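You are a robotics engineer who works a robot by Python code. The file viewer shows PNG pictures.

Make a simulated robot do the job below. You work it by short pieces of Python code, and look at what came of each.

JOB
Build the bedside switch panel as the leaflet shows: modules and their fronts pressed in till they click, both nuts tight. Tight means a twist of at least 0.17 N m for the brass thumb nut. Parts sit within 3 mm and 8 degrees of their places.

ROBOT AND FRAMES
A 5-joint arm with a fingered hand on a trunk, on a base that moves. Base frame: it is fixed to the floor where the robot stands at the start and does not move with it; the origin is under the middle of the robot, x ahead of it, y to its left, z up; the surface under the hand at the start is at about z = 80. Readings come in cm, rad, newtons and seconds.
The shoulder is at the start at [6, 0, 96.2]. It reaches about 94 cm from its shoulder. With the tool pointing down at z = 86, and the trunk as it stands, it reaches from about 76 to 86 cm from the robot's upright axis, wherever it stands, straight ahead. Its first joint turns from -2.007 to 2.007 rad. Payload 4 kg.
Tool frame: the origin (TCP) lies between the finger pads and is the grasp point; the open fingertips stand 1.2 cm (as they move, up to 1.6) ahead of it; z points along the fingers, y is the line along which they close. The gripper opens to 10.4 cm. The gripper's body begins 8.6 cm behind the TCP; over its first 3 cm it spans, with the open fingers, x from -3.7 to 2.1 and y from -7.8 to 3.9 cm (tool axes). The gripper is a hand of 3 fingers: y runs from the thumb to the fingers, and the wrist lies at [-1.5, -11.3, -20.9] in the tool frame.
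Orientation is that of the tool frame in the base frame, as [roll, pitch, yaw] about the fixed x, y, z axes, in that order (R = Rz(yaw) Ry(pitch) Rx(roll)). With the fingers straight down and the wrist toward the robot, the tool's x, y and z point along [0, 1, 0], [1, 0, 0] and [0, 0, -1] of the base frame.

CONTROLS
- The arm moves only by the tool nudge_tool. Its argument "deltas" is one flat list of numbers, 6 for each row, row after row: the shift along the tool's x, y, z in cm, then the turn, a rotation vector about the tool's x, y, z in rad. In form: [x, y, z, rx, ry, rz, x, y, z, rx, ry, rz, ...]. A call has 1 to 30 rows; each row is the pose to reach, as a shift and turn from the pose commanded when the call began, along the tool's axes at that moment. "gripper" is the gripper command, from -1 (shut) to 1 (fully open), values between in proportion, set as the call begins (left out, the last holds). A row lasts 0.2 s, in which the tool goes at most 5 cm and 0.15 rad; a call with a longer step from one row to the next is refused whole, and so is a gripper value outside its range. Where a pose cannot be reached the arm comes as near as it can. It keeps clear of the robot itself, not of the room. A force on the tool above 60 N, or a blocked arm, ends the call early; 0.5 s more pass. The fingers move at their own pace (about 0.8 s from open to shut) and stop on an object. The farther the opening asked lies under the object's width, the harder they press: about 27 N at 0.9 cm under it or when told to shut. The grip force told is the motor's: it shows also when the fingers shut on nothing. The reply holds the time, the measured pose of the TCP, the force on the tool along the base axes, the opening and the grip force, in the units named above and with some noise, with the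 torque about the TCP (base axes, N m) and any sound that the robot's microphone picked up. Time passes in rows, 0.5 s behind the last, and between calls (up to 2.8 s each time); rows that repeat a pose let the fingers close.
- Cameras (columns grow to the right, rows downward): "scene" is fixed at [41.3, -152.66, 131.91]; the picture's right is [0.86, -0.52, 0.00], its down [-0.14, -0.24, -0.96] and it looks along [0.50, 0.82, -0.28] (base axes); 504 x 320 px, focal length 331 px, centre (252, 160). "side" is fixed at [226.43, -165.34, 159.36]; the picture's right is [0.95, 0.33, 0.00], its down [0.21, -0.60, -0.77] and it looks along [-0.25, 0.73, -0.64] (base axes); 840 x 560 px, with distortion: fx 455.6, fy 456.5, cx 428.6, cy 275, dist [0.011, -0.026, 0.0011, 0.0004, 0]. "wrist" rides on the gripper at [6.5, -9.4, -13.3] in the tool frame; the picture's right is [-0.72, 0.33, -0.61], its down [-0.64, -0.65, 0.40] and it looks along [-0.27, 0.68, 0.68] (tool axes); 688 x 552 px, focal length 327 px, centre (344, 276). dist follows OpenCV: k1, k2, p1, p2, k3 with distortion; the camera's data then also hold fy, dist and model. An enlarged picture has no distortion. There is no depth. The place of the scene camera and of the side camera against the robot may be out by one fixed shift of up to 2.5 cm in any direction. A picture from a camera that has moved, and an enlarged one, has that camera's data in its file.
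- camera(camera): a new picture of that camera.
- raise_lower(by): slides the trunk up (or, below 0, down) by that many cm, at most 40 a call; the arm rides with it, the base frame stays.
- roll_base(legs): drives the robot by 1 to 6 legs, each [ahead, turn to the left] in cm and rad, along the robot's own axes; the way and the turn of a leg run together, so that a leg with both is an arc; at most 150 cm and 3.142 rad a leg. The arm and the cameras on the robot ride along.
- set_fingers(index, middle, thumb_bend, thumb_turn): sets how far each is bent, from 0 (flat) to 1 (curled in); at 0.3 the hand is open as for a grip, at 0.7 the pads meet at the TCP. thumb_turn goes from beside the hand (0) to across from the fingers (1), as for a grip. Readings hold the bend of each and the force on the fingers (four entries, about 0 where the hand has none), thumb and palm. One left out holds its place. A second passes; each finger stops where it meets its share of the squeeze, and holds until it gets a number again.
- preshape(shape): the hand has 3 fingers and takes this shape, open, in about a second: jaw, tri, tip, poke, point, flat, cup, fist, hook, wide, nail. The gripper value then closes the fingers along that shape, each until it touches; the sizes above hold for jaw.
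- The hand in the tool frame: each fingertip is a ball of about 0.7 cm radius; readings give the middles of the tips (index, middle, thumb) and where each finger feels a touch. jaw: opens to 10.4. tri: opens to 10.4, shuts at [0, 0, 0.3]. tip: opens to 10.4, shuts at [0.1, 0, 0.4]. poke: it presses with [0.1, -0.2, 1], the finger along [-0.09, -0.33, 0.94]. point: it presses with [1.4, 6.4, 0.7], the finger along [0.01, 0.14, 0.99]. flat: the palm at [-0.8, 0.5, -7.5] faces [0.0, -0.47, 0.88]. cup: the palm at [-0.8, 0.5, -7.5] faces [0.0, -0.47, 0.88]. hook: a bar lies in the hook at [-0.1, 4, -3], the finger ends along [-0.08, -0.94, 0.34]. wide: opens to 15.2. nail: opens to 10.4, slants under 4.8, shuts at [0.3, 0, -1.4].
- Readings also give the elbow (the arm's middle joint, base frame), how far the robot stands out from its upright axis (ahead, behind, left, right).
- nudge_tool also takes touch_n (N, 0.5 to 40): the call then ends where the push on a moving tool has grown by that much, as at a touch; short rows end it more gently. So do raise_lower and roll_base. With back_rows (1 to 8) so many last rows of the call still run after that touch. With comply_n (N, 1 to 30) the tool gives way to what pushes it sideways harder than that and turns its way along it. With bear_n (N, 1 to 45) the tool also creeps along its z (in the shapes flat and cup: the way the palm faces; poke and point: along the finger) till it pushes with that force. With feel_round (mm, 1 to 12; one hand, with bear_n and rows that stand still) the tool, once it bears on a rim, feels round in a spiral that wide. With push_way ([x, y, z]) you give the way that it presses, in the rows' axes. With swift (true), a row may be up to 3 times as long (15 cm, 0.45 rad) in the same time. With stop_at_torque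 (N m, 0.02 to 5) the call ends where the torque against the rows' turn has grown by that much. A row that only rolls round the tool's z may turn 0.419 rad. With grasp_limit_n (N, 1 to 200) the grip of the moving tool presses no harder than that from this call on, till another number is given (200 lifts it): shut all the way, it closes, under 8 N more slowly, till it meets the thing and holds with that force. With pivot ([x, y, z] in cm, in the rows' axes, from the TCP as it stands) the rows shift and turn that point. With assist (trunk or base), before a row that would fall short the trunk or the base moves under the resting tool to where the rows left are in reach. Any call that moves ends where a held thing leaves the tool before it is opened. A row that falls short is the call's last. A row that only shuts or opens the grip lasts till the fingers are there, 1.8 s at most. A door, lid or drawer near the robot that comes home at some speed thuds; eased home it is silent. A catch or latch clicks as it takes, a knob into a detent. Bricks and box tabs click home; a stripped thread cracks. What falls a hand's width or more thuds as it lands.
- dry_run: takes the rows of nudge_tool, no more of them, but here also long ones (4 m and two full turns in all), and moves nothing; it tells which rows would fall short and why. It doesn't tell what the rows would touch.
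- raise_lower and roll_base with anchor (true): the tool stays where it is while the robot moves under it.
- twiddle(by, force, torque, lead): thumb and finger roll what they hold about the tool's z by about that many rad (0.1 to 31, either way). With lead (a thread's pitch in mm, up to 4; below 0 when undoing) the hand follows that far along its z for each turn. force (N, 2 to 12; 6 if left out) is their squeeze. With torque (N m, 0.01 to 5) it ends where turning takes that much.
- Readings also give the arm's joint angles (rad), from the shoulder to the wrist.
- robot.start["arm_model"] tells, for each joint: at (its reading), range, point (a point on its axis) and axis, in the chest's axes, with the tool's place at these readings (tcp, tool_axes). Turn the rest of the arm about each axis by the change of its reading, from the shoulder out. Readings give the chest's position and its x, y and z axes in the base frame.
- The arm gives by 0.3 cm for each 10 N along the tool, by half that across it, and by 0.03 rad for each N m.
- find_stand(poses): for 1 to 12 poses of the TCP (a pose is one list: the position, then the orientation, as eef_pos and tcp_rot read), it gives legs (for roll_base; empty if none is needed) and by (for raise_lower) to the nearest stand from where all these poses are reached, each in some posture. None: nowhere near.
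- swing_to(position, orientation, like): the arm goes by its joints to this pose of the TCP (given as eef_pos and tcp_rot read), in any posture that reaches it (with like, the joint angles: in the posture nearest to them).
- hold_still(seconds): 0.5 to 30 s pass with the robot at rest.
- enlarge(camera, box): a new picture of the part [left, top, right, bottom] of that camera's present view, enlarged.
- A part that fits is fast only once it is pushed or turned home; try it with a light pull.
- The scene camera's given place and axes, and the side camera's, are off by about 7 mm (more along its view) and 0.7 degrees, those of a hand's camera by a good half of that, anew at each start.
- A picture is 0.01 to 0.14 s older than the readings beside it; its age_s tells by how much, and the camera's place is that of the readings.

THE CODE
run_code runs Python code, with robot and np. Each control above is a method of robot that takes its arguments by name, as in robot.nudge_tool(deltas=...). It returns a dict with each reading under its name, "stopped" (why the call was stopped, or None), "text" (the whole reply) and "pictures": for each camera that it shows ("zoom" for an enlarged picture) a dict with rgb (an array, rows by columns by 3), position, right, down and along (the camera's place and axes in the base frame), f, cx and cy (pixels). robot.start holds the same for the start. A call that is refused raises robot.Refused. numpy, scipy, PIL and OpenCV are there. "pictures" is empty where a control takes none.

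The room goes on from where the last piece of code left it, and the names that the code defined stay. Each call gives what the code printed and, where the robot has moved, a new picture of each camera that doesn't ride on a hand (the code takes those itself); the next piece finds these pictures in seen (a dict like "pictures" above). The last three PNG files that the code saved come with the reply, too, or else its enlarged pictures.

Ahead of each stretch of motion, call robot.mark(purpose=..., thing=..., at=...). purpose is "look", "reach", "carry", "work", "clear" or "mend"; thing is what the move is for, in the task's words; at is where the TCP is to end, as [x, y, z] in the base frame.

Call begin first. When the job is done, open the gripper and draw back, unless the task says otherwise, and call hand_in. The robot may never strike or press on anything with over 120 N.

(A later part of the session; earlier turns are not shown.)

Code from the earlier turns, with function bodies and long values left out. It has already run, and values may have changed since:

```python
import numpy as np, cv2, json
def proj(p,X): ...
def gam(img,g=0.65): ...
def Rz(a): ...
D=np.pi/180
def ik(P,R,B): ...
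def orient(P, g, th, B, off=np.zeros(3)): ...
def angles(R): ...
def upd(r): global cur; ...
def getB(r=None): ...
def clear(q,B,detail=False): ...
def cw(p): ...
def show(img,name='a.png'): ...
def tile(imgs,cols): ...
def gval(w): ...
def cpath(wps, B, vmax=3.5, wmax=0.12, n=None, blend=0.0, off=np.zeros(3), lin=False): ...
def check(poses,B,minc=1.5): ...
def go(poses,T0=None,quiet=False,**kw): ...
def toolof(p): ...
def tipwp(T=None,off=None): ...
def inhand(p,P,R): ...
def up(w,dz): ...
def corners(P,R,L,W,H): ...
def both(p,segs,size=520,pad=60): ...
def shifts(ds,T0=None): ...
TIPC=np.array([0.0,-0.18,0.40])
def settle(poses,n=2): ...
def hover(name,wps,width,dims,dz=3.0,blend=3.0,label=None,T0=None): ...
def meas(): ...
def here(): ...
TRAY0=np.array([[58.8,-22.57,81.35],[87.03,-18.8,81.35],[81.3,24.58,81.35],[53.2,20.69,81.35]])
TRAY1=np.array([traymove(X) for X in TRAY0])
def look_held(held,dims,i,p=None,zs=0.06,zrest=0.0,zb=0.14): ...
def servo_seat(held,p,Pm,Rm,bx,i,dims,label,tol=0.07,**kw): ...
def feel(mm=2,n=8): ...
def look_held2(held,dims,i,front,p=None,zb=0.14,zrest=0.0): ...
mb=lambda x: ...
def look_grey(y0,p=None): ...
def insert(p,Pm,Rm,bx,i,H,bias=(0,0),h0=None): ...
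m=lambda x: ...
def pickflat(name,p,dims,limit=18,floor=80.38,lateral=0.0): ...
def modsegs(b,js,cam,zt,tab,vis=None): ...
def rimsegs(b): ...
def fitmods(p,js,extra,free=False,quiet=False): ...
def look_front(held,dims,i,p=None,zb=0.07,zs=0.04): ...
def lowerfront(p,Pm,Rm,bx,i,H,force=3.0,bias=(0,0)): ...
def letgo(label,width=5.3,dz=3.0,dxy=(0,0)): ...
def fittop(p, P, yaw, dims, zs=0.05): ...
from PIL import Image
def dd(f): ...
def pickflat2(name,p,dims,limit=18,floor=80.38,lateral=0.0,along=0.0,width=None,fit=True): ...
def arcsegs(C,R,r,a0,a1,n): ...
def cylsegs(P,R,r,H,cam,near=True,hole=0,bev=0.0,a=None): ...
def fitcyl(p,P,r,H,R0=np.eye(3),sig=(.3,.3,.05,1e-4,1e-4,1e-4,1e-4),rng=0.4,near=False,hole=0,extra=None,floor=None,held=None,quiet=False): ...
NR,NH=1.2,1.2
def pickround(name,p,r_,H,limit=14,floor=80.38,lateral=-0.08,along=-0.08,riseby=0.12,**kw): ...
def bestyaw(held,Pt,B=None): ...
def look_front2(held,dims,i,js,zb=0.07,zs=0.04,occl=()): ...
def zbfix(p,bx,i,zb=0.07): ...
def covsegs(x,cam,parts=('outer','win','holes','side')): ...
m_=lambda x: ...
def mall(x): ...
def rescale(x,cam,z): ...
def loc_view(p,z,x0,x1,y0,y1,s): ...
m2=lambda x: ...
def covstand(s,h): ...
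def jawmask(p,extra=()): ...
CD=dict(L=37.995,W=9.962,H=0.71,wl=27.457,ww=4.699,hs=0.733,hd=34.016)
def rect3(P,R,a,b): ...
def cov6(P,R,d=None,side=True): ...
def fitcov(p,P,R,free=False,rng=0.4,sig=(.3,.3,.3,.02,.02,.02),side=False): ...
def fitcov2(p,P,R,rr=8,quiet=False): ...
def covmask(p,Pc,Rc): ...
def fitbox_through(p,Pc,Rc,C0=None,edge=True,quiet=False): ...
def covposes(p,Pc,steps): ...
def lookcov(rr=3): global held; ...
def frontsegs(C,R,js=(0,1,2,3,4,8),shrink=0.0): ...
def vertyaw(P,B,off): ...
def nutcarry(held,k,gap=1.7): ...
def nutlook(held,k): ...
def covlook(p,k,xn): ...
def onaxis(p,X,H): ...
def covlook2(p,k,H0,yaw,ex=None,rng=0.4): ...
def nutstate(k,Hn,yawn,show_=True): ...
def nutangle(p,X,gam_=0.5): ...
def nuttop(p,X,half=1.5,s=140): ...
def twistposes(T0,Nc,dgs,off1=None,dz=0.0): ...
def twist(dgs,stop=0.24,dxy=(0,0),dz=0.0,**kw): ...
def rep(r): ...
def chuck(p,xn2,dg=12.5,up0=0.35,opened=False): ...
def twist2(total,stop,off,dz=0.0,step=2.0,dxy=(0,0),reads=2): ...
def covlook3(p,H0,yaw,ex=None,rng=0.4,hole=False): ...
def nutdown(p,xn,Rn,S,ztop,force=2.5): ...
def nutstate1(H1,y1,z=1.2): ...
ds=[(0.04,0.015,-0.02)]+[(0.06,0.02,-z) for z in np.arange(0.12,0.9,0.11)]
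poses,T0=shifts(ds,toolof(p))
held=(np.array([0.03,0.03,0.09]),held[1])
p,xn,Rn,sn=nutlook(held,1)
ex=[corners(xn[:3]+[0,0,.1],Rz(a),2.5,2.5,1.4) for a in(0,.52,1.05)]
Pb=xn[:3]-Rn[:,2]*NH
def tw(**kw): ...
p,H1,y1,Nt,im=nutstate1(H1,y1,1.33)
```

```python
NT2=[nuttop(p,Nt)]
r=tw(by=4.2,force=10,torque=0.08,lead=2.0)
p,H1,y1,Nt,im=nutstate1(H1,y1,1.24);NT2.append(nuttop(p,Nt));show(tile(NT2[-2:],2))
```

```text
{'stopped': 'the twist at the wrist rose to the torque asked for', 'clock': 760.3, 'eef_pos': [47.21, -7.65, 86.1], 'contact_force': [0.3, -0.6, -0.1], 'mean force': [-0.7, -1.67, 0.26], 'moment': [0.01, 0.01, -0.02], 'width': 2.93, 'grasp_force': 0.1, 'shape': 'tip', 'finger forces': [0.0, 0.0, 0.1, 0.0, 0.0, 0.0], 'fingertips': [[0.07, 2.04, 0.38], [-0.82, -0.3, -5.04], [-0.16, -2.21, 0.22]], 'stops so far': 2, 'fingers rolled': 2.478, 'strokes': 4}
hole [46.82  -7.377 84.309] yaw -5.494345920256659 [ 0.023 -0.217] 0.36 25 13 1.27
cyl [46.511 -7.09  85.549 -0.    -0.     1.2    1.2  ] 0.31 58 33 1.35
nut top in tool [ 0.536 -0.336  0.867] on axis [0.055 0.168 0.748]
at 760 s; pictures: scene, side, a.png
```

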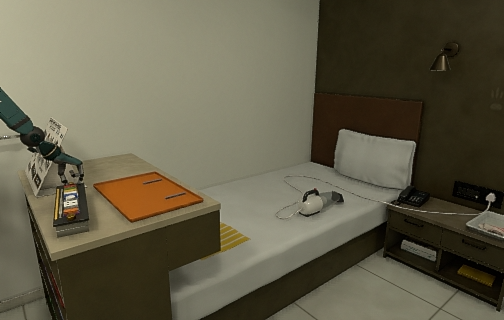

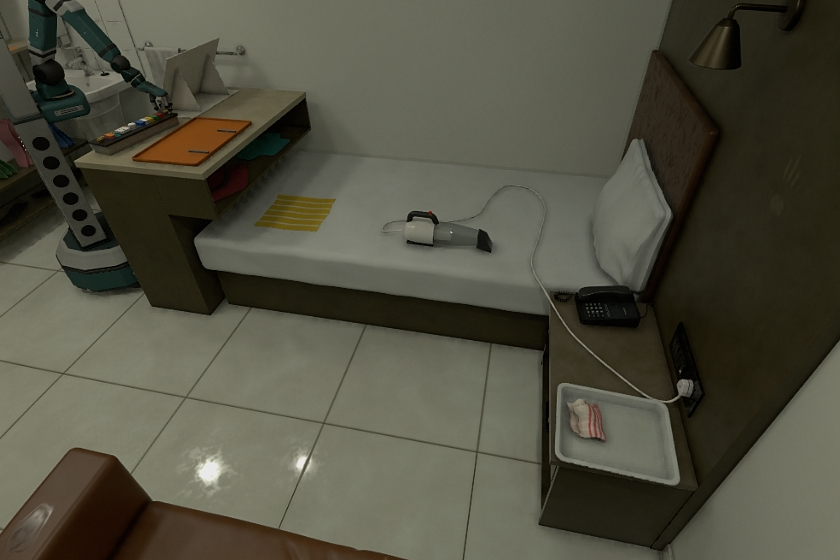

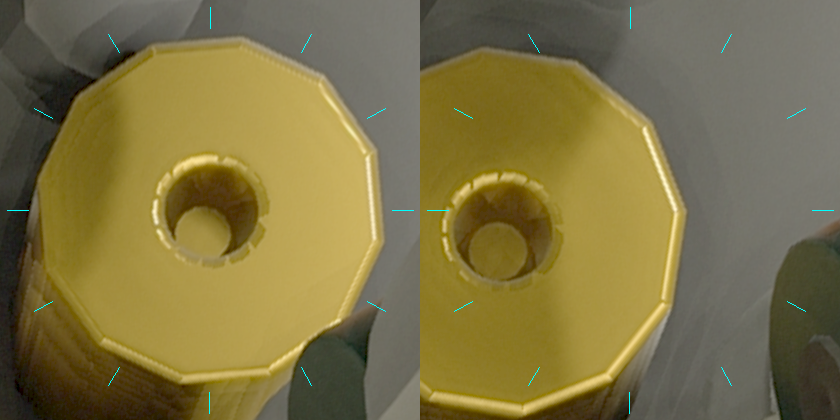

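```python
q=cw(p)
Image.fromarray(cv2.resize(gam(p['rgb'][640:2208,200:2100],.6),None,fx=.5,fy=.5,interpolation=cv2.INTER_AREA)).save('c0.png')
best=None
for dy in (-1.5,0,1.5):
    H_,y_,sc_=covlook3(p,np.array([46.3,-6.4,84.6]),y1+dy*D,[corners(np.array([46.3,-6.4,86]),Rz(a),3,3,1.4) for a in(0,.52,1.05)],rng=0.9)
```

```text
hole [46.237 -6.371 84.71 ] yaw -7.374422971308146 [-0.617 -0.233] 0.44 68 29 1.8
hole [46.048 -6.304 85.178] yaw -4.89683769691706 [1.509 1.071] 0.52 87 65 0.67
hole [46.228 -6.194 84.5  ] yaw -3.396909690343996 [0.177 0.144] 0.77 122 111 0.27
at 760 s; pictures: c0.png
```

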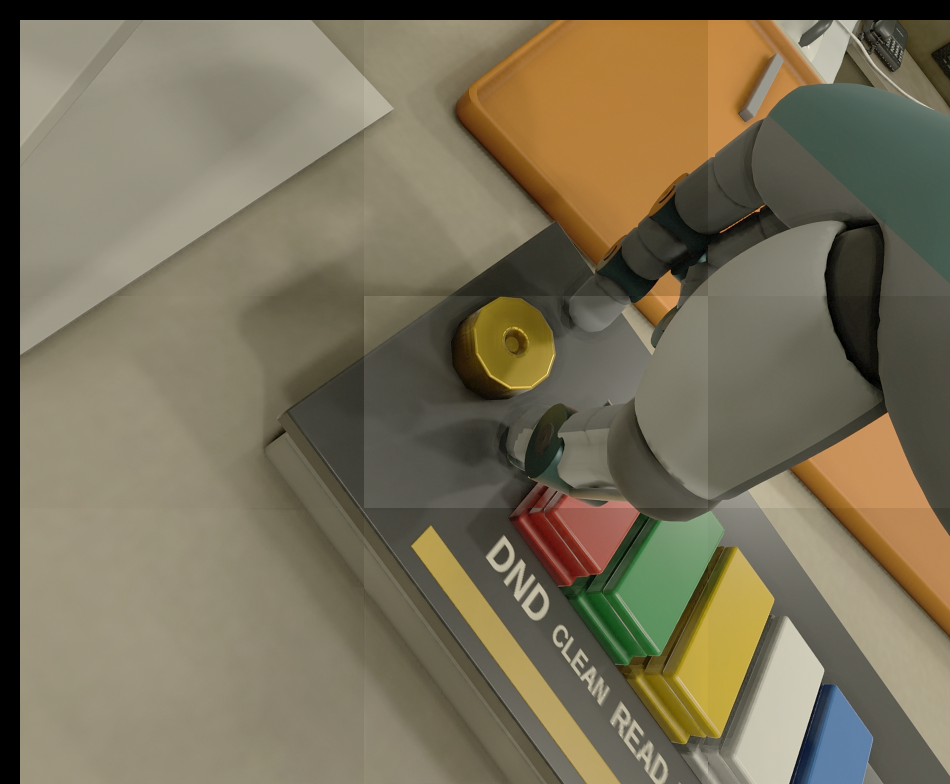

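```python
H1,y1=H_,y_;B=getB()
Nt=H1+[0,0,1.22];OFFT=np.array([-0.05,0.1,0.3]);g0=vertyaw(Nt,B,OFFT)
T0=toolof(p);w=tipwp(T0,OFFT);tg=(Nt+[0,0,1.9],g0+10*D,-1.0*D)
poses=settle(cpath([w,up(w,1.9),tg],B,vmax=1.6,blend=0.7,off=OFFT),1)
print(check(poses,B),[round(clear(ik(*ps,B),B),1) for ps in twistposes(poses[-1],Nt,[3,0,-10,-20,-24])])
robot.mark(purpose='reach',thing='brass thumb nut',at=list(poses[-1][0]-[0,0,2.0]))
r=go(poses,T0)
r=upd(robot.preshape(shape='tri'))
p,H1,y1,Nt,im=nutstate1(H1,y1,1.22);NT2.append(nuttop(p,Nt));show(tile([im[:,:400],NT2[-1]],2))
```

```text
3.692784595690588 [np.float64(3.3), np.float64(3.7), np.float64(5.1), np.float64(6.2), np.float64(5.9)]
t 762.3 P [45.81 -6.14 88.01] ang [27.538 -1.114 -7.106] F [0.2, 0.0, -1.9] M [-0.04, -0.04, -0.02] w 3.03 gf 0.0 stop None {"joints allow a turn about the tool's z of": [0.0, 0.0], 'stops so far': 2}
hole [46.161 -6.241 84.566] yaw -3.3370564955663022 [-0.041  0.748] 0.87 140 129 0.42
cyl [46.191 -6.22  85.814  0.    -0.     1.2    1.2  ] 0.99 166 96 1.24
nut top in tool [0.126 0.176 2.188] on axis [0.006 0.026 1.275]
at 763 s; pictures: scene, side, a.png
```

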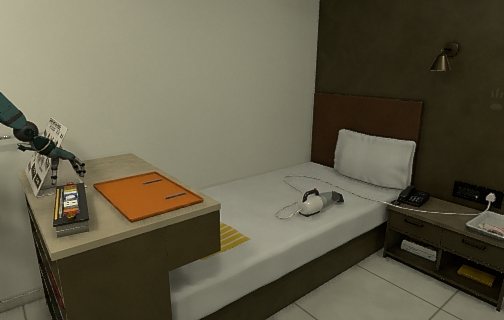

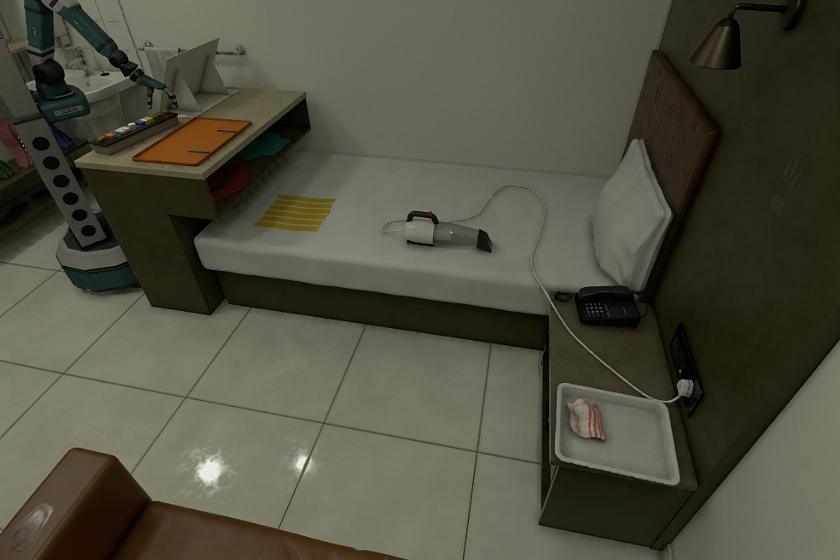

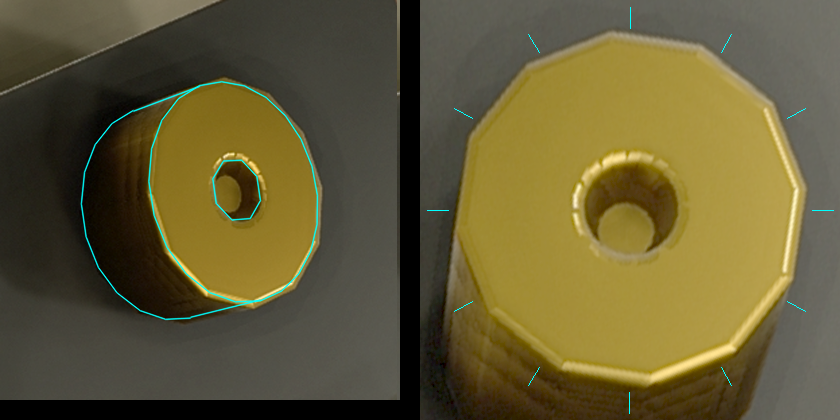

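```python
import inspect
p,H1,y1,Nt,im=nutstate1(H1,y1,1.22)
print(H1,y1/D,Nt,np.array(angles(toolof(p)[1]))/D,toolof(p)[0])
Image.fromarray(im).save('c0.png');Image.fromarray(nuttop(p,Nt)).save('c1.png');Image.fromarray(cv2.resize(p['rgb'],None,fx=0.6,fy=0.6,interpolation=cv2.INTER_AREA)).save('c2.png')
```

```text
hole [46.162 -6.243 84.561] yaw -3.3342264279693126 [-0.058  0.771] 0.88 140 135 0.39
cyl [46.195 -6.222 85.809  0.    -0.     1.2    1.2  ] 0.99 166 98 1.27
nut top in tool [0.124 0.176 2.19 ] on axis [0.006 0.026 1.279]
[46.162 -6.243 84.561] -3.3342264279693126 [46.167 -6.216 85.84 ] [27.454 -1.291 -6.994] [45.902 -6.192 88.024]
at 763 s; pictures: c0.png, c1.png, c2.png
```

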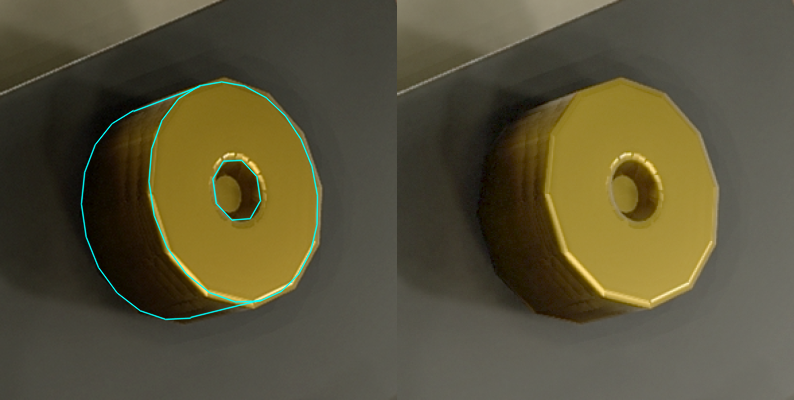

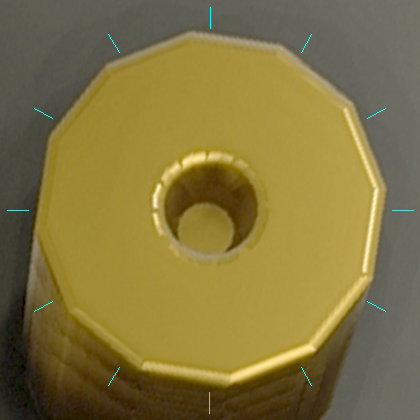

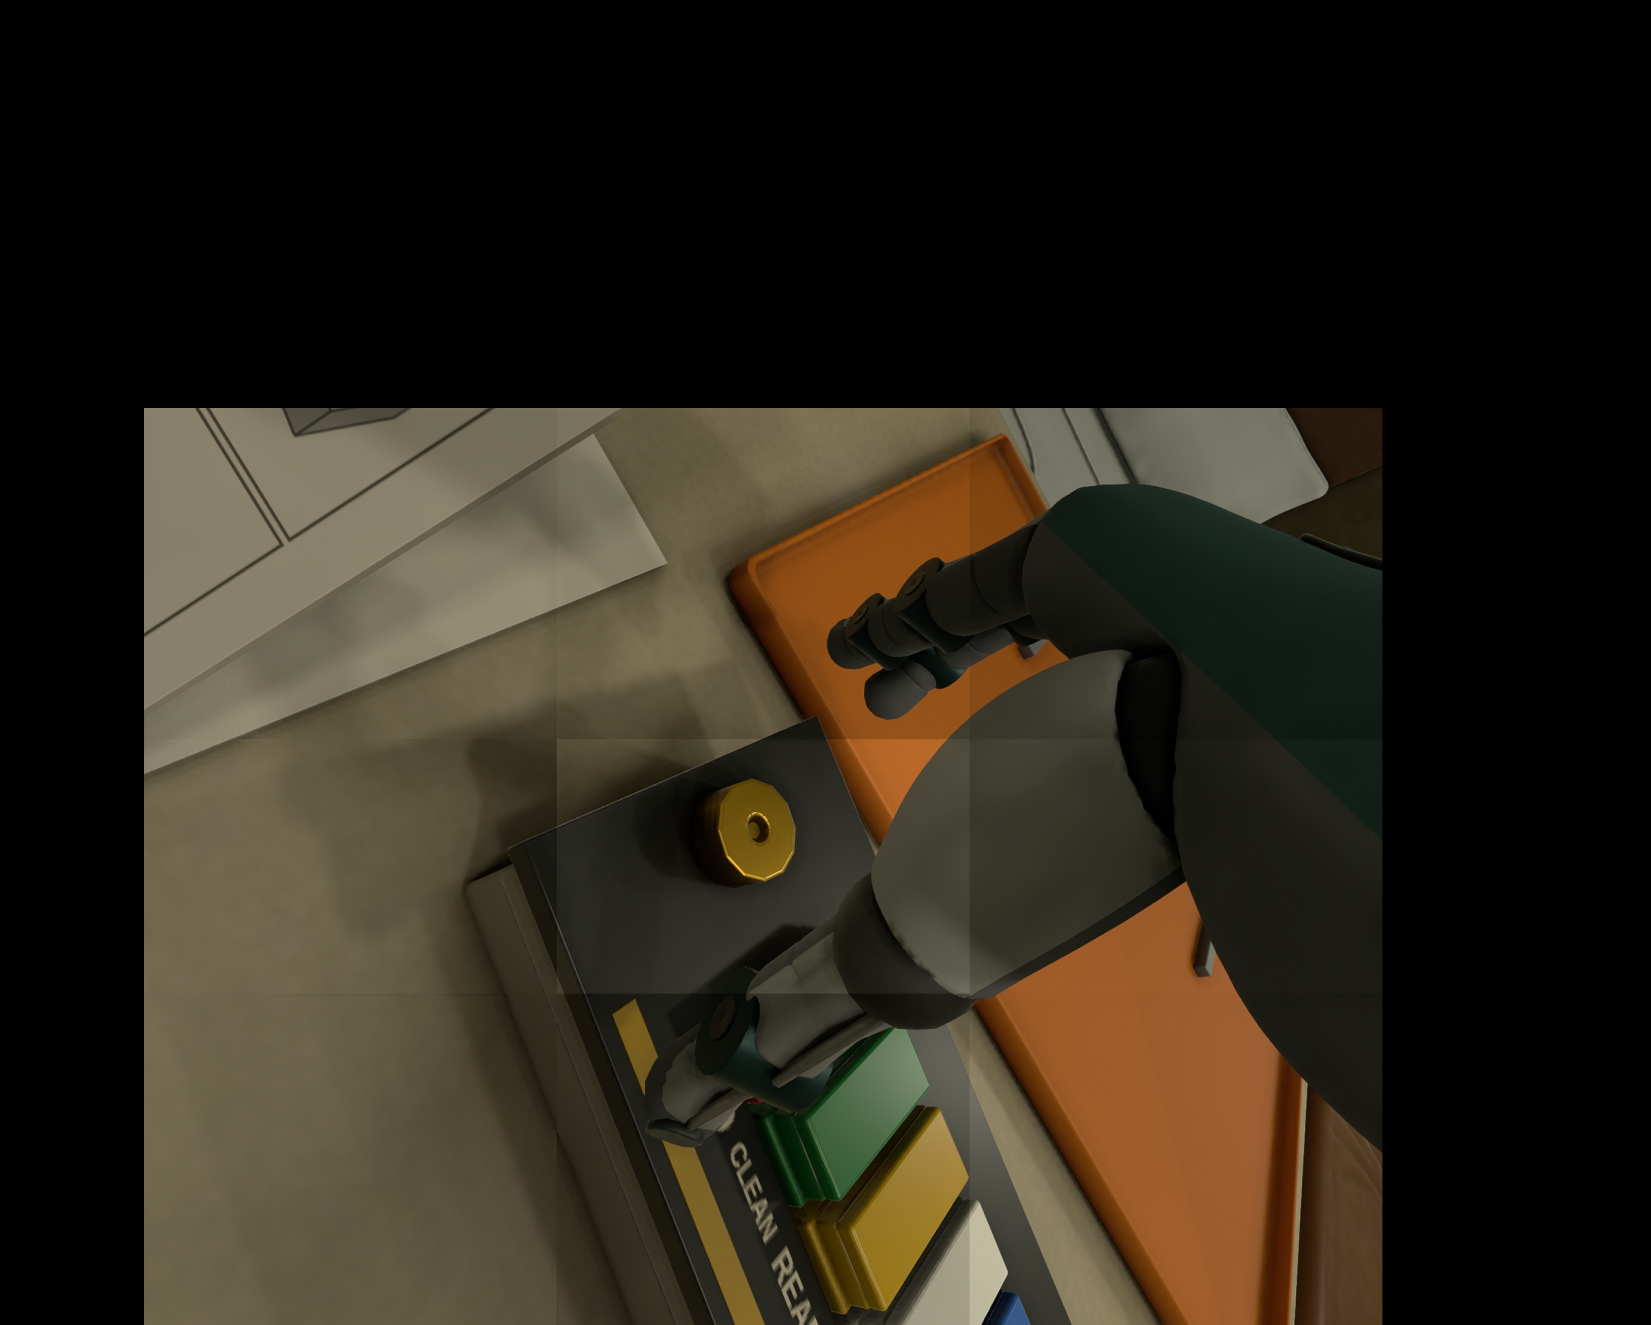

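```python
NT_before=nuttop(p,Nt)
T0=toolof(p);Nc=Nt-[0,0,.15]
off0=T0[1].T@(Nc-T0[0]);off1=np.array([-0.06,0.07,0.75])
ps=[]
for k in [0.03,0.12,0.3,0.55,0.8,0.95,1,1]:
    ps+=twistposes(T0,Nc,[0],off1=off0+(off1-off0)*k)
robot.mark(purpose='reach',thing='brass thumb nut (second)',at=list(ps[-1][0]))
r=go(ps,T0,gripper=gval(3.0),grasp_limit_n=200,touch_n=3,quiet=True);rep(r)
p,H1,y1,Nt,im=nutstate1(H1,y1,1.22)
Image.fromarray(im).save('c0.png')
```

```text
t 766.5 ang [27.4   -1.133 -7.16 ] M [0.0, -0.01, -0.01] F [-0.4, -0.6, -0.1] Ftool [-0.335 -0.633  0.13 ] w 2.7 gf 0.1 ff [0.0, 0.0, 0.0, 0.0, 0.1, 0.1] 
 tips [[0.82, 2.21, 0.44], [-0.88, 2.19, 0.38], [0.05, -2.28, 0.34]] touch None None None
hole [46.293 -6.309 84.661] yaw -3.4236040565604617 [-0.183  0.557] 0.82 139 124 0.27
cyl [46.355 -6.281 85.905 -0.    -0.     1.2    1.2  ] 0.86 152 85 1.44
nut top in tool [-0.038  0.086  0.606] on axis [0.009 0.04  1.298]
at 767 s; pictures: scene, side, c0.png
```

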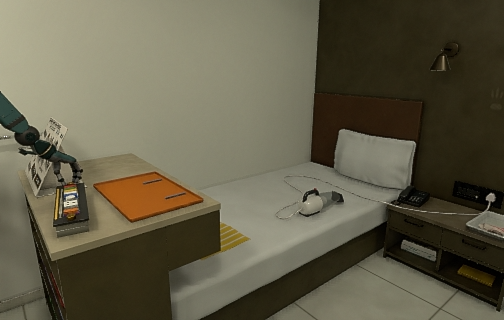

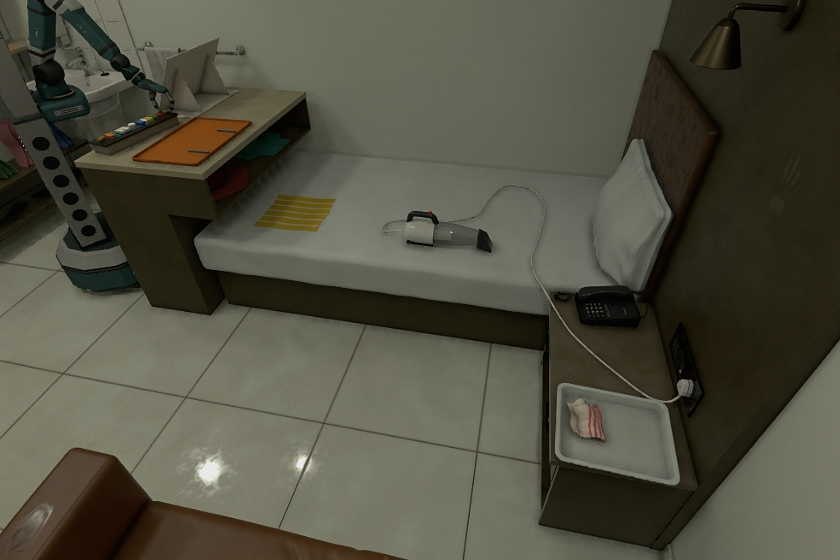

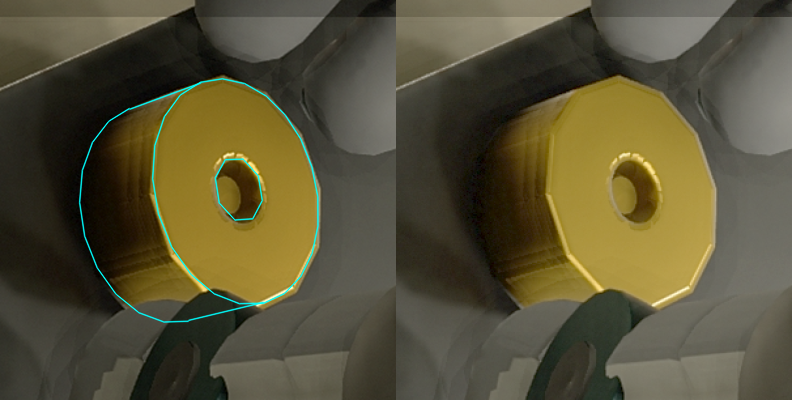

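```python
poses,T1=shifts([(0,0,-z) for z in np.arange(0.12,0.9,0.12)],meas())
print(T1[0])
r=go(poses,T1,touch_n=2.5,quiet=True);print('touch z',meas()[0][2],r.get('touch'),r['stopped']);rep(r)
assert r['stopped']
r=upd(robot.nudge_tool(deltas=[0,0,-0.06,0,0,0]*5,gripper=-1,grasp_limit_n=200));rep(r)
p,H1,y1,Nt,im=nutstate1(H1,y1,1.22)
Image.fromarray(im).save('c0.png');Image.fromarray(np.hstack([NT_before,nuttop(p,Nt)])).save('c1.png')
```

```text
[46.078 -6.142 86.608]
touch z 86.1805353857183 None stopped in row 5: the force on the tool changed by as much as was asked; the commanded pose now lies on the row's line, as far along as the tool got
t 768.0 ang [27.388 -1.17  -7.175] M [0.01, -0.03, -0.01] F [-1.0, -0.5, -0.3] Ftool [ 0.051 -1.124  0.273] w 3.05 gf 0.0 ff [0.2, 0.1, 0.1, 0.1, 0.1, 0.0] 
 tips [[0.82, 2.21, 0.44], [-0.88, 2.19, 0.38], [0.05, -2.28, 0.34]] touch None None stopped in row 5: the force on the tool changed by as much as was asked; the commanded pose now lies on the row's line, as far along as the tool got
t 769.6 ang [27.402 -1.094 -7.095] M [0.04, -0.01, -0.01] F [1.2, -2.1, -0.1] Ftool [-2.386  0.097  0.4  ] w 1.25 gf 27.2 ff [14.1, 12.1, 0.0, 0.1, 25.6, 0.1] 
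 tips [[0.89, 1.4, 0.44], [-0.9, 1.41, 0.26], [-0.14, -1.53, 0.29]] touch [[0.79, 1.03, 0.42], [-0.67, 0.94, 0.3], [-0.01, -1.1, 0.33]] None None
hole [46.306 -6.106 84.567] yaw -3.457847490609873 [-0.155  0.569] 0.79 139 119 0.28
cyl [46.35  -6.095 85.8   -0.    -0.     1.2    1.2  ] 0.65 120 77 1.07
nut top in tool [-0.078  0.027  0.318] on axis [0.005 0.02  1.273]
at 770 s; pictures: scene, side, c0.png, c1.png
```

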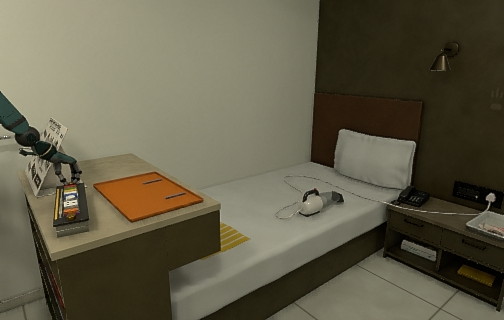

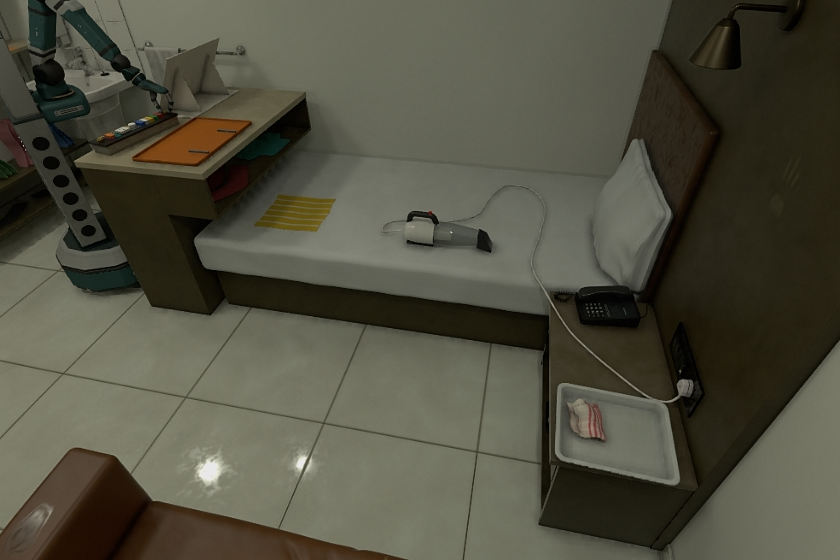

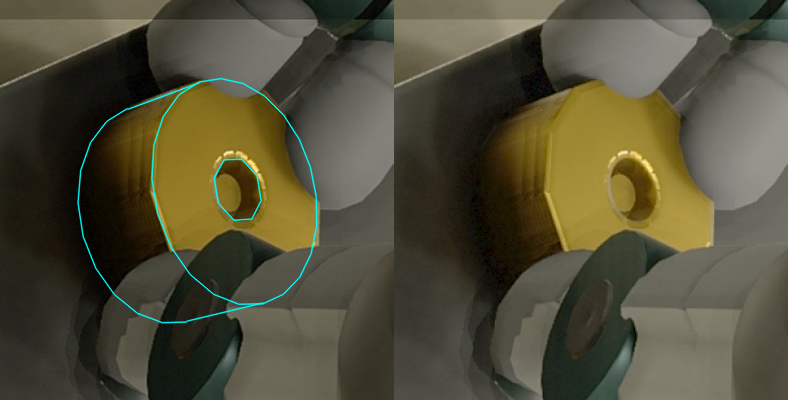

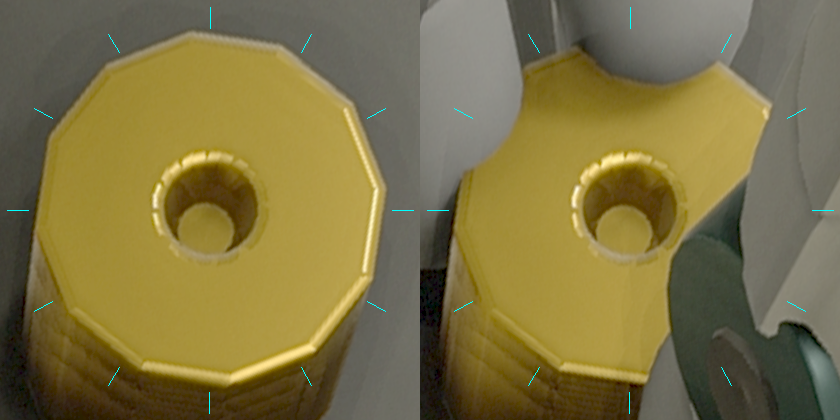

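```python
robot.mark(purpose='work',thing='brass thumb nut (second)',at=list(meas()[0]))
r=twist2(20,0.2,[-0.07,0.07,0.42],dz=-0.13,dxy=(0.02,-0.035))
p,H1,y1,Nt,im=nutstate1(H1,y1,1.22)
Image.fromarray(im).save('c0.png');Image.fromarray(np.hstack([NT_before,nuttop(p,Nt)])).save('c1.png')
```

```text
t 772.9 ang [11.582 -0.81   4.07 ] M [-0.07, -0.01, 0.21] F [1.3, -3.0, 0.2] Ftool [-3.178  0.674 -0.417] w 1.19 gf 27.0 ff [16.6, 12.6, 0.0, 0.0, 28.2, 0.1] 
 tips [[0.8, 1.38, 0.41], [-1.02, 1.41, 0.26], [-0.33, -1.67, 0.29]] touch [[0.69, 1.02, 0.42], [-0.86, 1.01, 0.29], [-0.11, -1.2, 0.33]] None stopped in row 9: the torque grew by the amount asked; the commanded pose is now the measured one
moments [[-0.07, -0.01, 0.21], [-0.09, 0.01, 0.23], [-0.08, 0.0, 0.21]] mean [-0.08   0.     0.217] [16.5, 12.8, 0.0, 0.1, 28.4, 0.1] [[0.69, 0.99, 0.36], [-0.76, 0.98, 0.29], [-0.14, -1.25, 0.33]] [1.1, -3.36, 0.43]
hole [46.333 -6.207 84.588] yaw -3.462973489480931 [-0.11   0.288] 0.82 150 116 0.27
cyl [46.333 -6.187 85.822 -0.    -0.     1.2    1.2  ] 0.69 118 79 0.91
nut top in tool [-0.094  0.051  0.307] on axis [0.006 0.018 1.227]
at 774 s; pictures: scene, side, c0.png, c1.png
```

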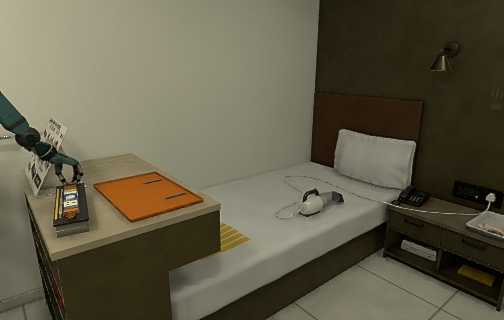

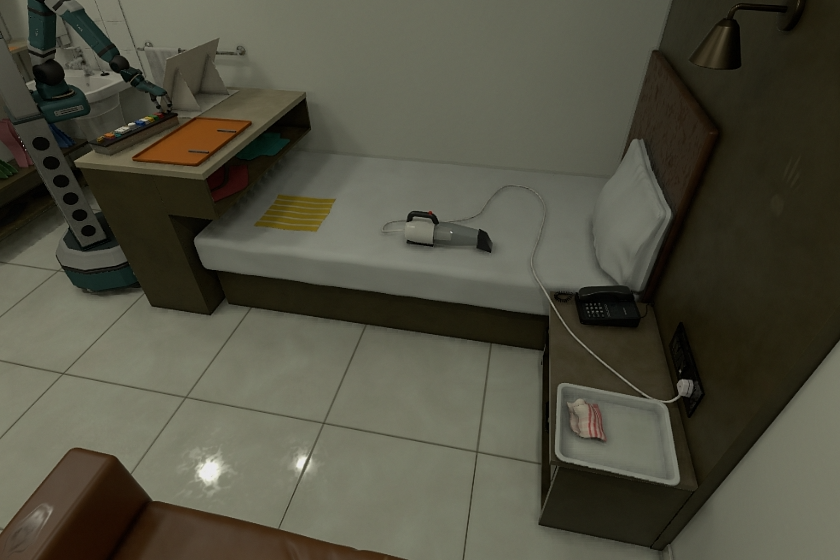

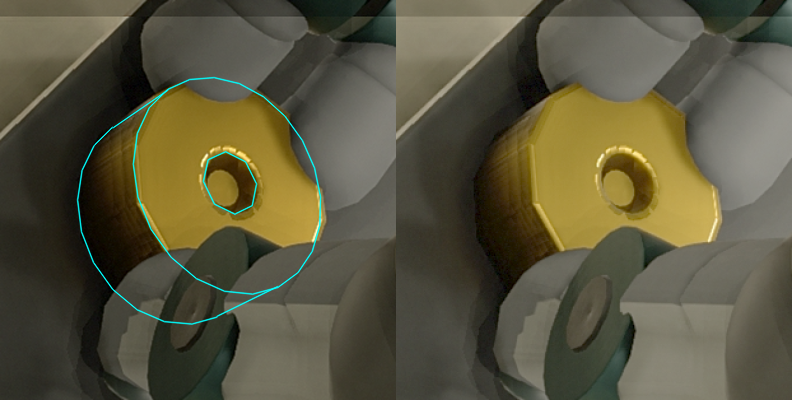

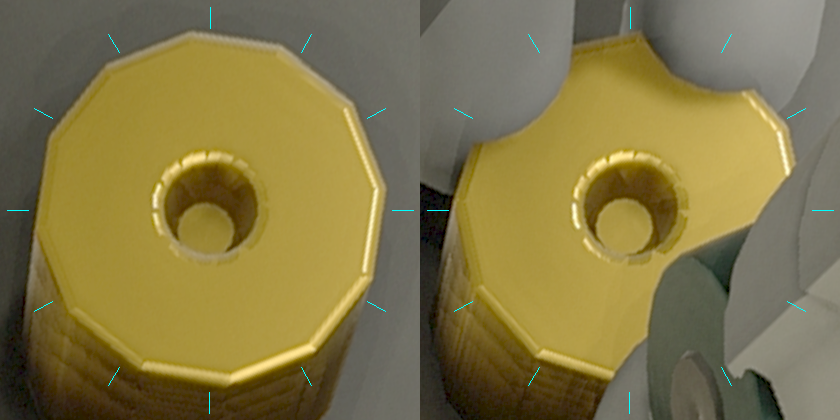

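```python
r=letgo('brass thumb nut (second)',width=4.6,dz=4.5);rep(r)
p,H1,y1,Nt,im=nutstate1(H1,y1,1.22)
Image.fromarray(np.hstack([NT_before,nuttop(p,Nt)])).save('c0.png')
pw=robot.camera(camera='wrist')['pictures']['wrist']
Image.fromarray(cv2.resize(gam(pw['rgb'],.7),None,fx=1.6,fy=1.6,interpolation=cv2.INTER_CUBIC)).save('c1.png')
print(TRAY0,TRAY1);print(getB(),here()[0],np.array(angles(here()[1]))/D)
print(TIPC)
```

```text
t 775.2 ang [11.279 -0.88   4.246] M [0.0, 0.01, 0.01] F [0.5, 0.0, -0.2] Ftool [-0.113  0.487  0.2  ] w 4.62 gf 0.1 ff [0.0, 0.0, 0.0, 0.0, 0.0, 0.1] 
 tips [[0.93, 3.03, 0.43], [-0.85, 2.96, 0.39], [-0.01, -3.13, 0.29]] touch None None None
hole [46.282 -6.114 84.648] yaw -3.3709868070908175 [ 0.192 -0.206] 0.85 134 132 0.26
cyl [46.251 -6.083 85.888 -0.    -0.     1.2    1.2  ] 0.99 154 107 0.88
nut top in tool [-0.376 -0.012  4.785] on axis [0.006 0.019 1.177]
[[ 58.8  -22.57  81.35]
 [ 87.03 -18.8   81.35]
 [ 81.3   24.58  81.35]
 [ 53.2   20.69  81.35]] [[ 61.263 -42.434  81.35 ]
 [ 89.448 -38.34   81.35 ]
 [ 83.221   4.971  81.35 ]
 [ 55.168   0.759  81.35 ]]
[  0.21  -26.52  104.24    1.101] [46.118 -6.177 90.642] [11.279 -0.88   4.246]
[ 0.   -0.18  0.4 ]
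at 775 s; pictures: scene, side, c0.png, c1.png
```

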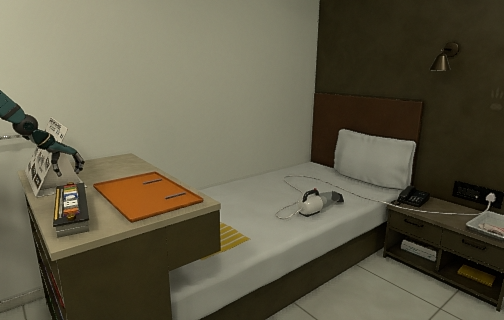

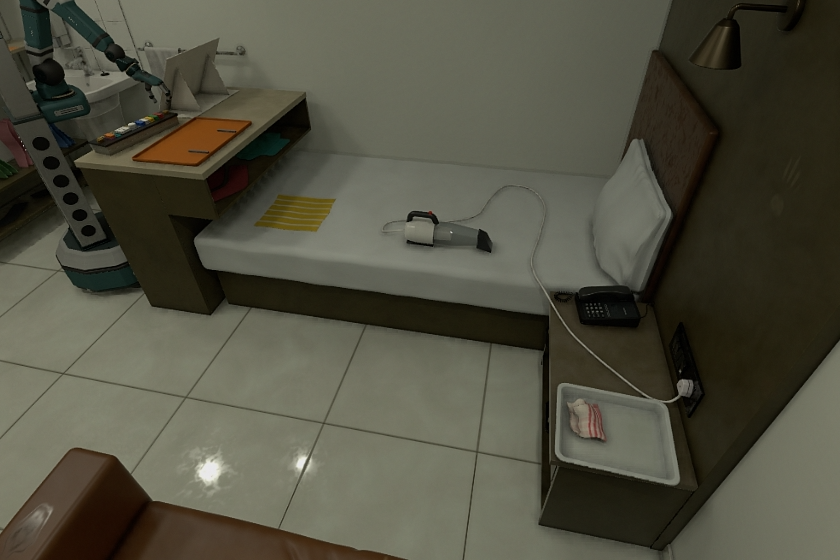

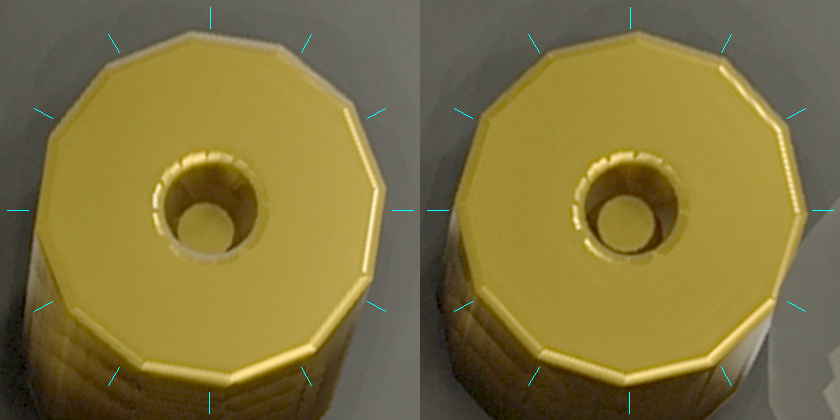

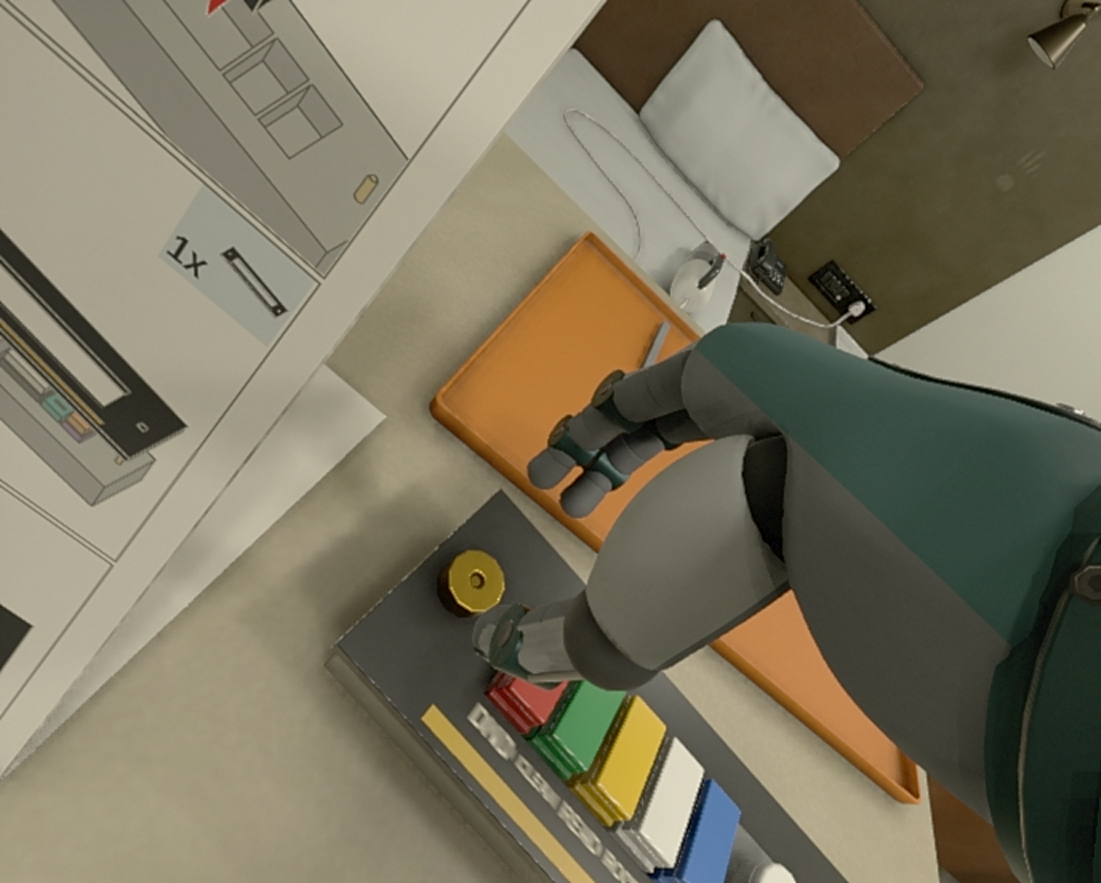

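```python
q=cw(pw)
im=gam(pw['rgb'],.7).copy();im=cv2.resize(im,None,fx=2,fy=2,interpolation=cv2.INTER_CUBIC)
for TR,col in((TRAY1,(0,255,255)),(TRAY0,(255,0,255))):
    uv=proj(q,TR)*2+0.5
    cv2.polylines(im,[uv.astype(np.int32)],True,col,1)
Image.fromarray(im).save('c0.png')
e=(TRAY1[1]-TRAY1[0]);e/=np.linalg.norm(e);nn=np.array([-e[1],e[0],0]);M1=(TRAY1[0]+TRAY1[1])/2;M0=(TRAY0[0]+TRAY0[1])/2
print(e,nn,M1,M0,M0-M1,TRAY0.mean(0)-TRAY1.mean(0))
B=getB()
TI=np.array([0.9,5.9,0.35]);TM=np.array([-0.9,5.9,0.4]);TT=np.array([0,-6,0.2]);OFFP=(TI+TT)/2
for M in (M1-nn*1.8,M0-nn*0.7):
  for g in (2,4,6):
    X=np.array([M[0],M[1],81.2]);R_,ph=orient(X,g*D,0,B,OFFP);P=X-R_@OFFP
    d=R_@(TI-TT)
    print(g,'phi',round(ph/D,1),'P',P,'line yaw',round(np.arctan2(d[1],d[0])/D,1),'z',[round((P+R_@t)[2],2) for t in (TI,TM,TT)],'zaxis',R_[:,2])
import dis
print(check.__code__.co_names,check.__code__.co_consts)
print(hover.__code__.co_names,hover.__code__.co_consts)
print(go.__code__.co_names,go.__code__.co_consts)
```

```text
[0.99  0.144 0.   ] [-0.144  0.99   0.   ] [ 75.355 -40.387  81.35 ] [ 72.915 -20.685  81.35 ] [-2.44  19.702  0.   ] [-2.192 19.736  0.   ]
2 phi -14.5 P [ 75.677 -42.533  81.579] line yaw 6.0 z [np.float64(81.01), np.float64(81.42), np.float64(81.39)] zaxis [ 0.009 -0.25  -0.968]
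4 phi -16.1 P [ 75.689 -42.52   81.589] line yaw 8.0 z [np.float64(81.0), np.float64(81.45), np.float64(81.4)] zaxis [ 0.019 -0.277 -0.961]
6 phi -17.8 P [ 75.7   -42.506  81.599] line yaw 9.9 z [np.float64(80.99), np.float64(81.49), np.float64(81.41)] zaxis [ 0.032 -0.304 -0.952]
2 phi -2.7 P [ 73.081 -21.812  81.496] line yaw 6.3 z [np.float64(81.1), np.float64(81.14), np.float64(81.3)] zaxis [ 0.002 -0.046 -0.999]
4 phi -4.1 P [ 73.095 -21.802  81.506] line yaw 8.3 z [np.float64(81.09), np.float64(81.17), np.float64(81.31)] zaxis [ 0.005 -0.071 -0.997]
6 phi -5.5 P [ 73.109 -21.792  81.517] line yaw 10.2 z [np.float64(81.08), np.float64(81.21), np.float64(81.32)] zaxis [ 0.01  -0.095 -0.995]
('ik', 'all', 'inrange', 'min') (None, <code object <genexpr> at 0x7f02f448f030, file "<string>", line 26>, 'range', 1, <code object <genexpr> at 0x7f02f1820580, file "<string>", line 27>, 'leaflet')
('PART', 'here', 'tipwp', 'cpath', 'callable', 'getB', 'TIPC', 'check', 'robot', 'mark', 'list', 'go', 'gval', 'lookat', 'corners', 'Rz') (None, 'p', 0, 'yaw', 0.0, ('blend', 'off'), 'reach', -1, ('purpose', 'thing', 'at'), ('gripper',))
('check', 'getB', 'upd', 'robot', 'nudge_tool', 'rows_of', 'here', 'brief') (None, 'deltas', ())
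at 775 s; pictures: c0.png
```

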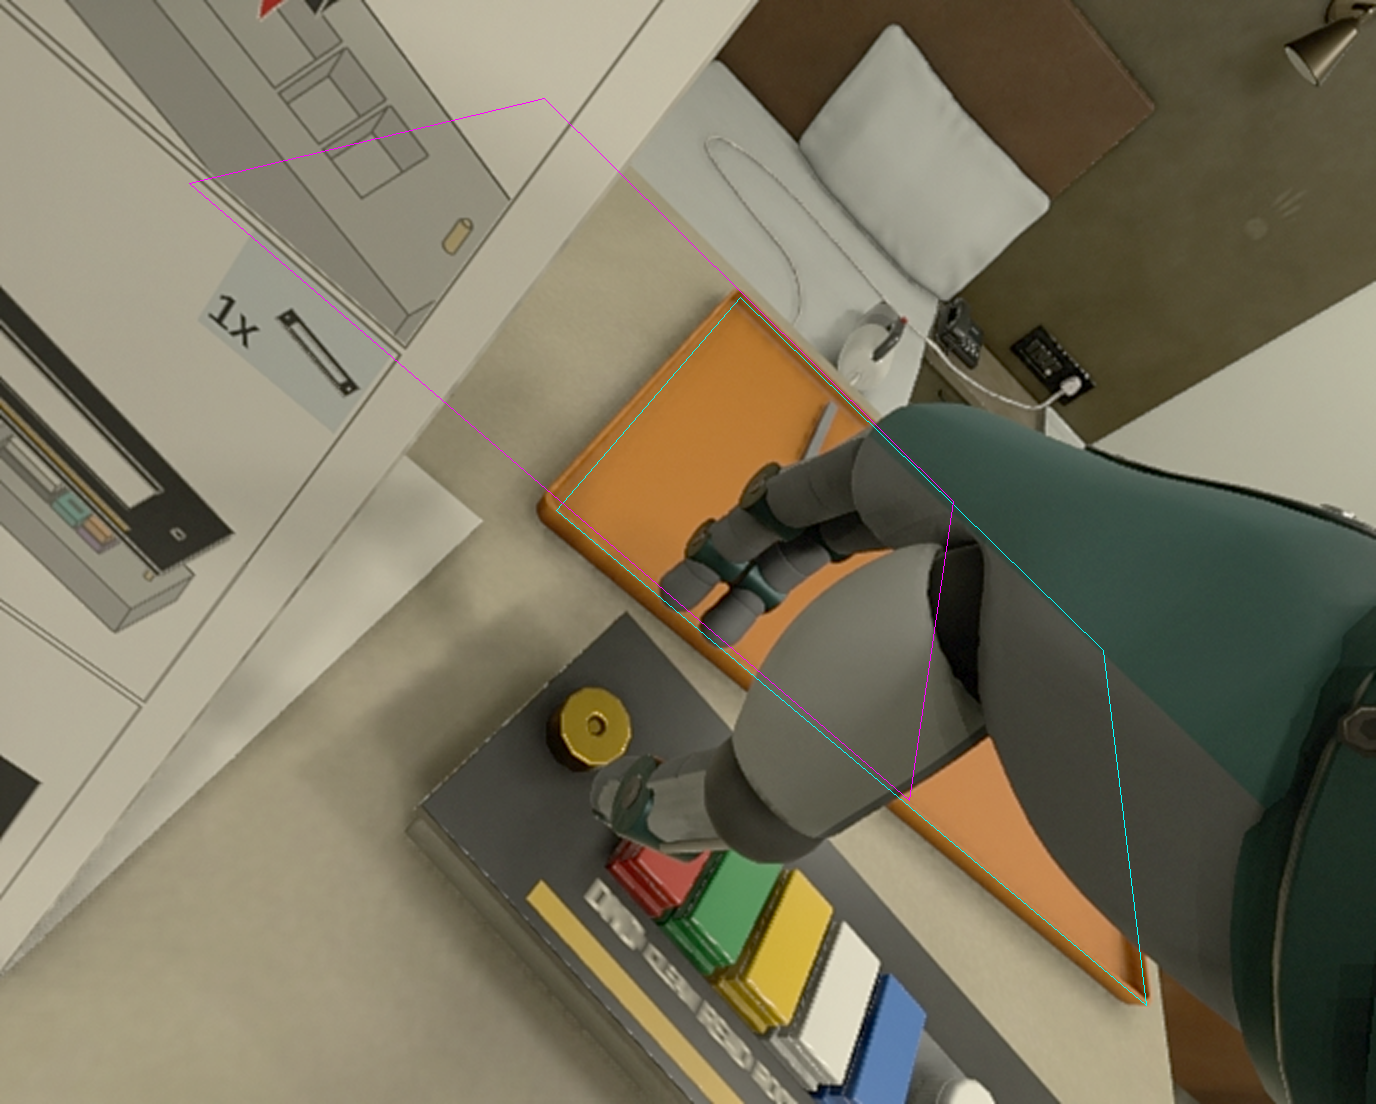

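```python
B=getB()
X=np.array([*(M1-nn*2.2)[:2],81.05])
best=None
for th in np.arange(-3,3.1,0.2):
    R_,ph=orient(X,4.2*D,th*D,B,OFFP);P=X-R_@OFFP
    dz_=abs((R_@TI)[2]-(R_@TT)[2])
    if best is None or dz_<best[0]: best=(dz_,th)
print(best);THP=best[1]*D
T0=here();w0=tipwp(T0,OFFP)
wps=[w0,(np.array([59,-20,91.0]),8*D,0.0),(np.array([X[0],X[1],84.6]),4.2*D,THP)]
poses=settle(cpath(wps,B,vmax=4.5,blend=8.0,off=OFFP),1)
print(len(poses),check(poses,B))
for P,R_ in poses: print(P,round(angles(R_)[2]/D,1))
robot.mark(purpose='reach',thing='tray',at=list(poses[-1][0]))
r=go(poses,T0,gripper=1,quiet=True);rep(r)
pw=robot.camera(camera='wrist')['pictures']['wrist'];q=cw(pw)
im=gam(pw['rgb'],.7).copy();im=cv2.resize(im,None,fx=2,fy=2,interpolation=cv2.INTER_CUBIC)
for i in range(4):
    a,b=TRAY1[i],TRAY1[(i+1)%4];pts=a+(b-a)*np.linspace(0,1,40)[:,None]
    ok=(pts-q['position'])@np.array(q['along'])>3
    uv=proj(q,pts[ok])*2+0.5
    if len(uv)>1: cv2.polylines(im,[uv.astype(np.int32)],False,(0,255,255),1)
Image.fromarray(im).save('c0.png')
```

```text
(np.float64(0.005333083835779406), np.float64(-1.9999999999999991))
18 5.646973614746763
[46.392 -6.478 90.658] 3.9
[47.206 -7.369 90.702] 3.1
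[48.532 -8.822 90.773] 1.9
[ 50.324 -10.785  90.868] 0.3
[ 52.523 -13.193  90.984] -1.6
[ 55.044 -15.973  91.084] -3.5
[ 57.739 -19.083  90.961] -5.5
[ 60.476 -22.424  90.527] -7.4
[ 63.134 -25.867  89.776] -9.4
[ 65.658 -29.271  88.836] -11.2
[ 68.044 -32.501  87.928] -12.8
[ 70.221 -35.447  87.1  ] -14.2
[ 72.112 -38.008  86.379] -15.3
[ 73.655 -40.096  85.79 ] -16.1
[ 74.796 -41.641  85.355] -16.8
[ 75.497 -42.589  85.088] -17.1
[ 75.733 -42.909  84.998] -17.3
[ 75.733 -42.909  84.998] -17.3
t 779.1 ang [  4.256  -1.895 -17.27 ] M [-0.04, 0.01, 0.02] F [0.3, -0.7, 0.1] Ftool [-0.715  0.25   0.126] w 9.62 gf 0.0 ff [0.1, 0.1, 0.0, 0.1, 0.0, 0.0] 
 tips [[0.82, 5.92, 0.31], [-0.9, 5.87, 0.41], [0.0, -5.9, 0.17]] touch None None None
at 779 s; pictures: scene, side, c0.png
```

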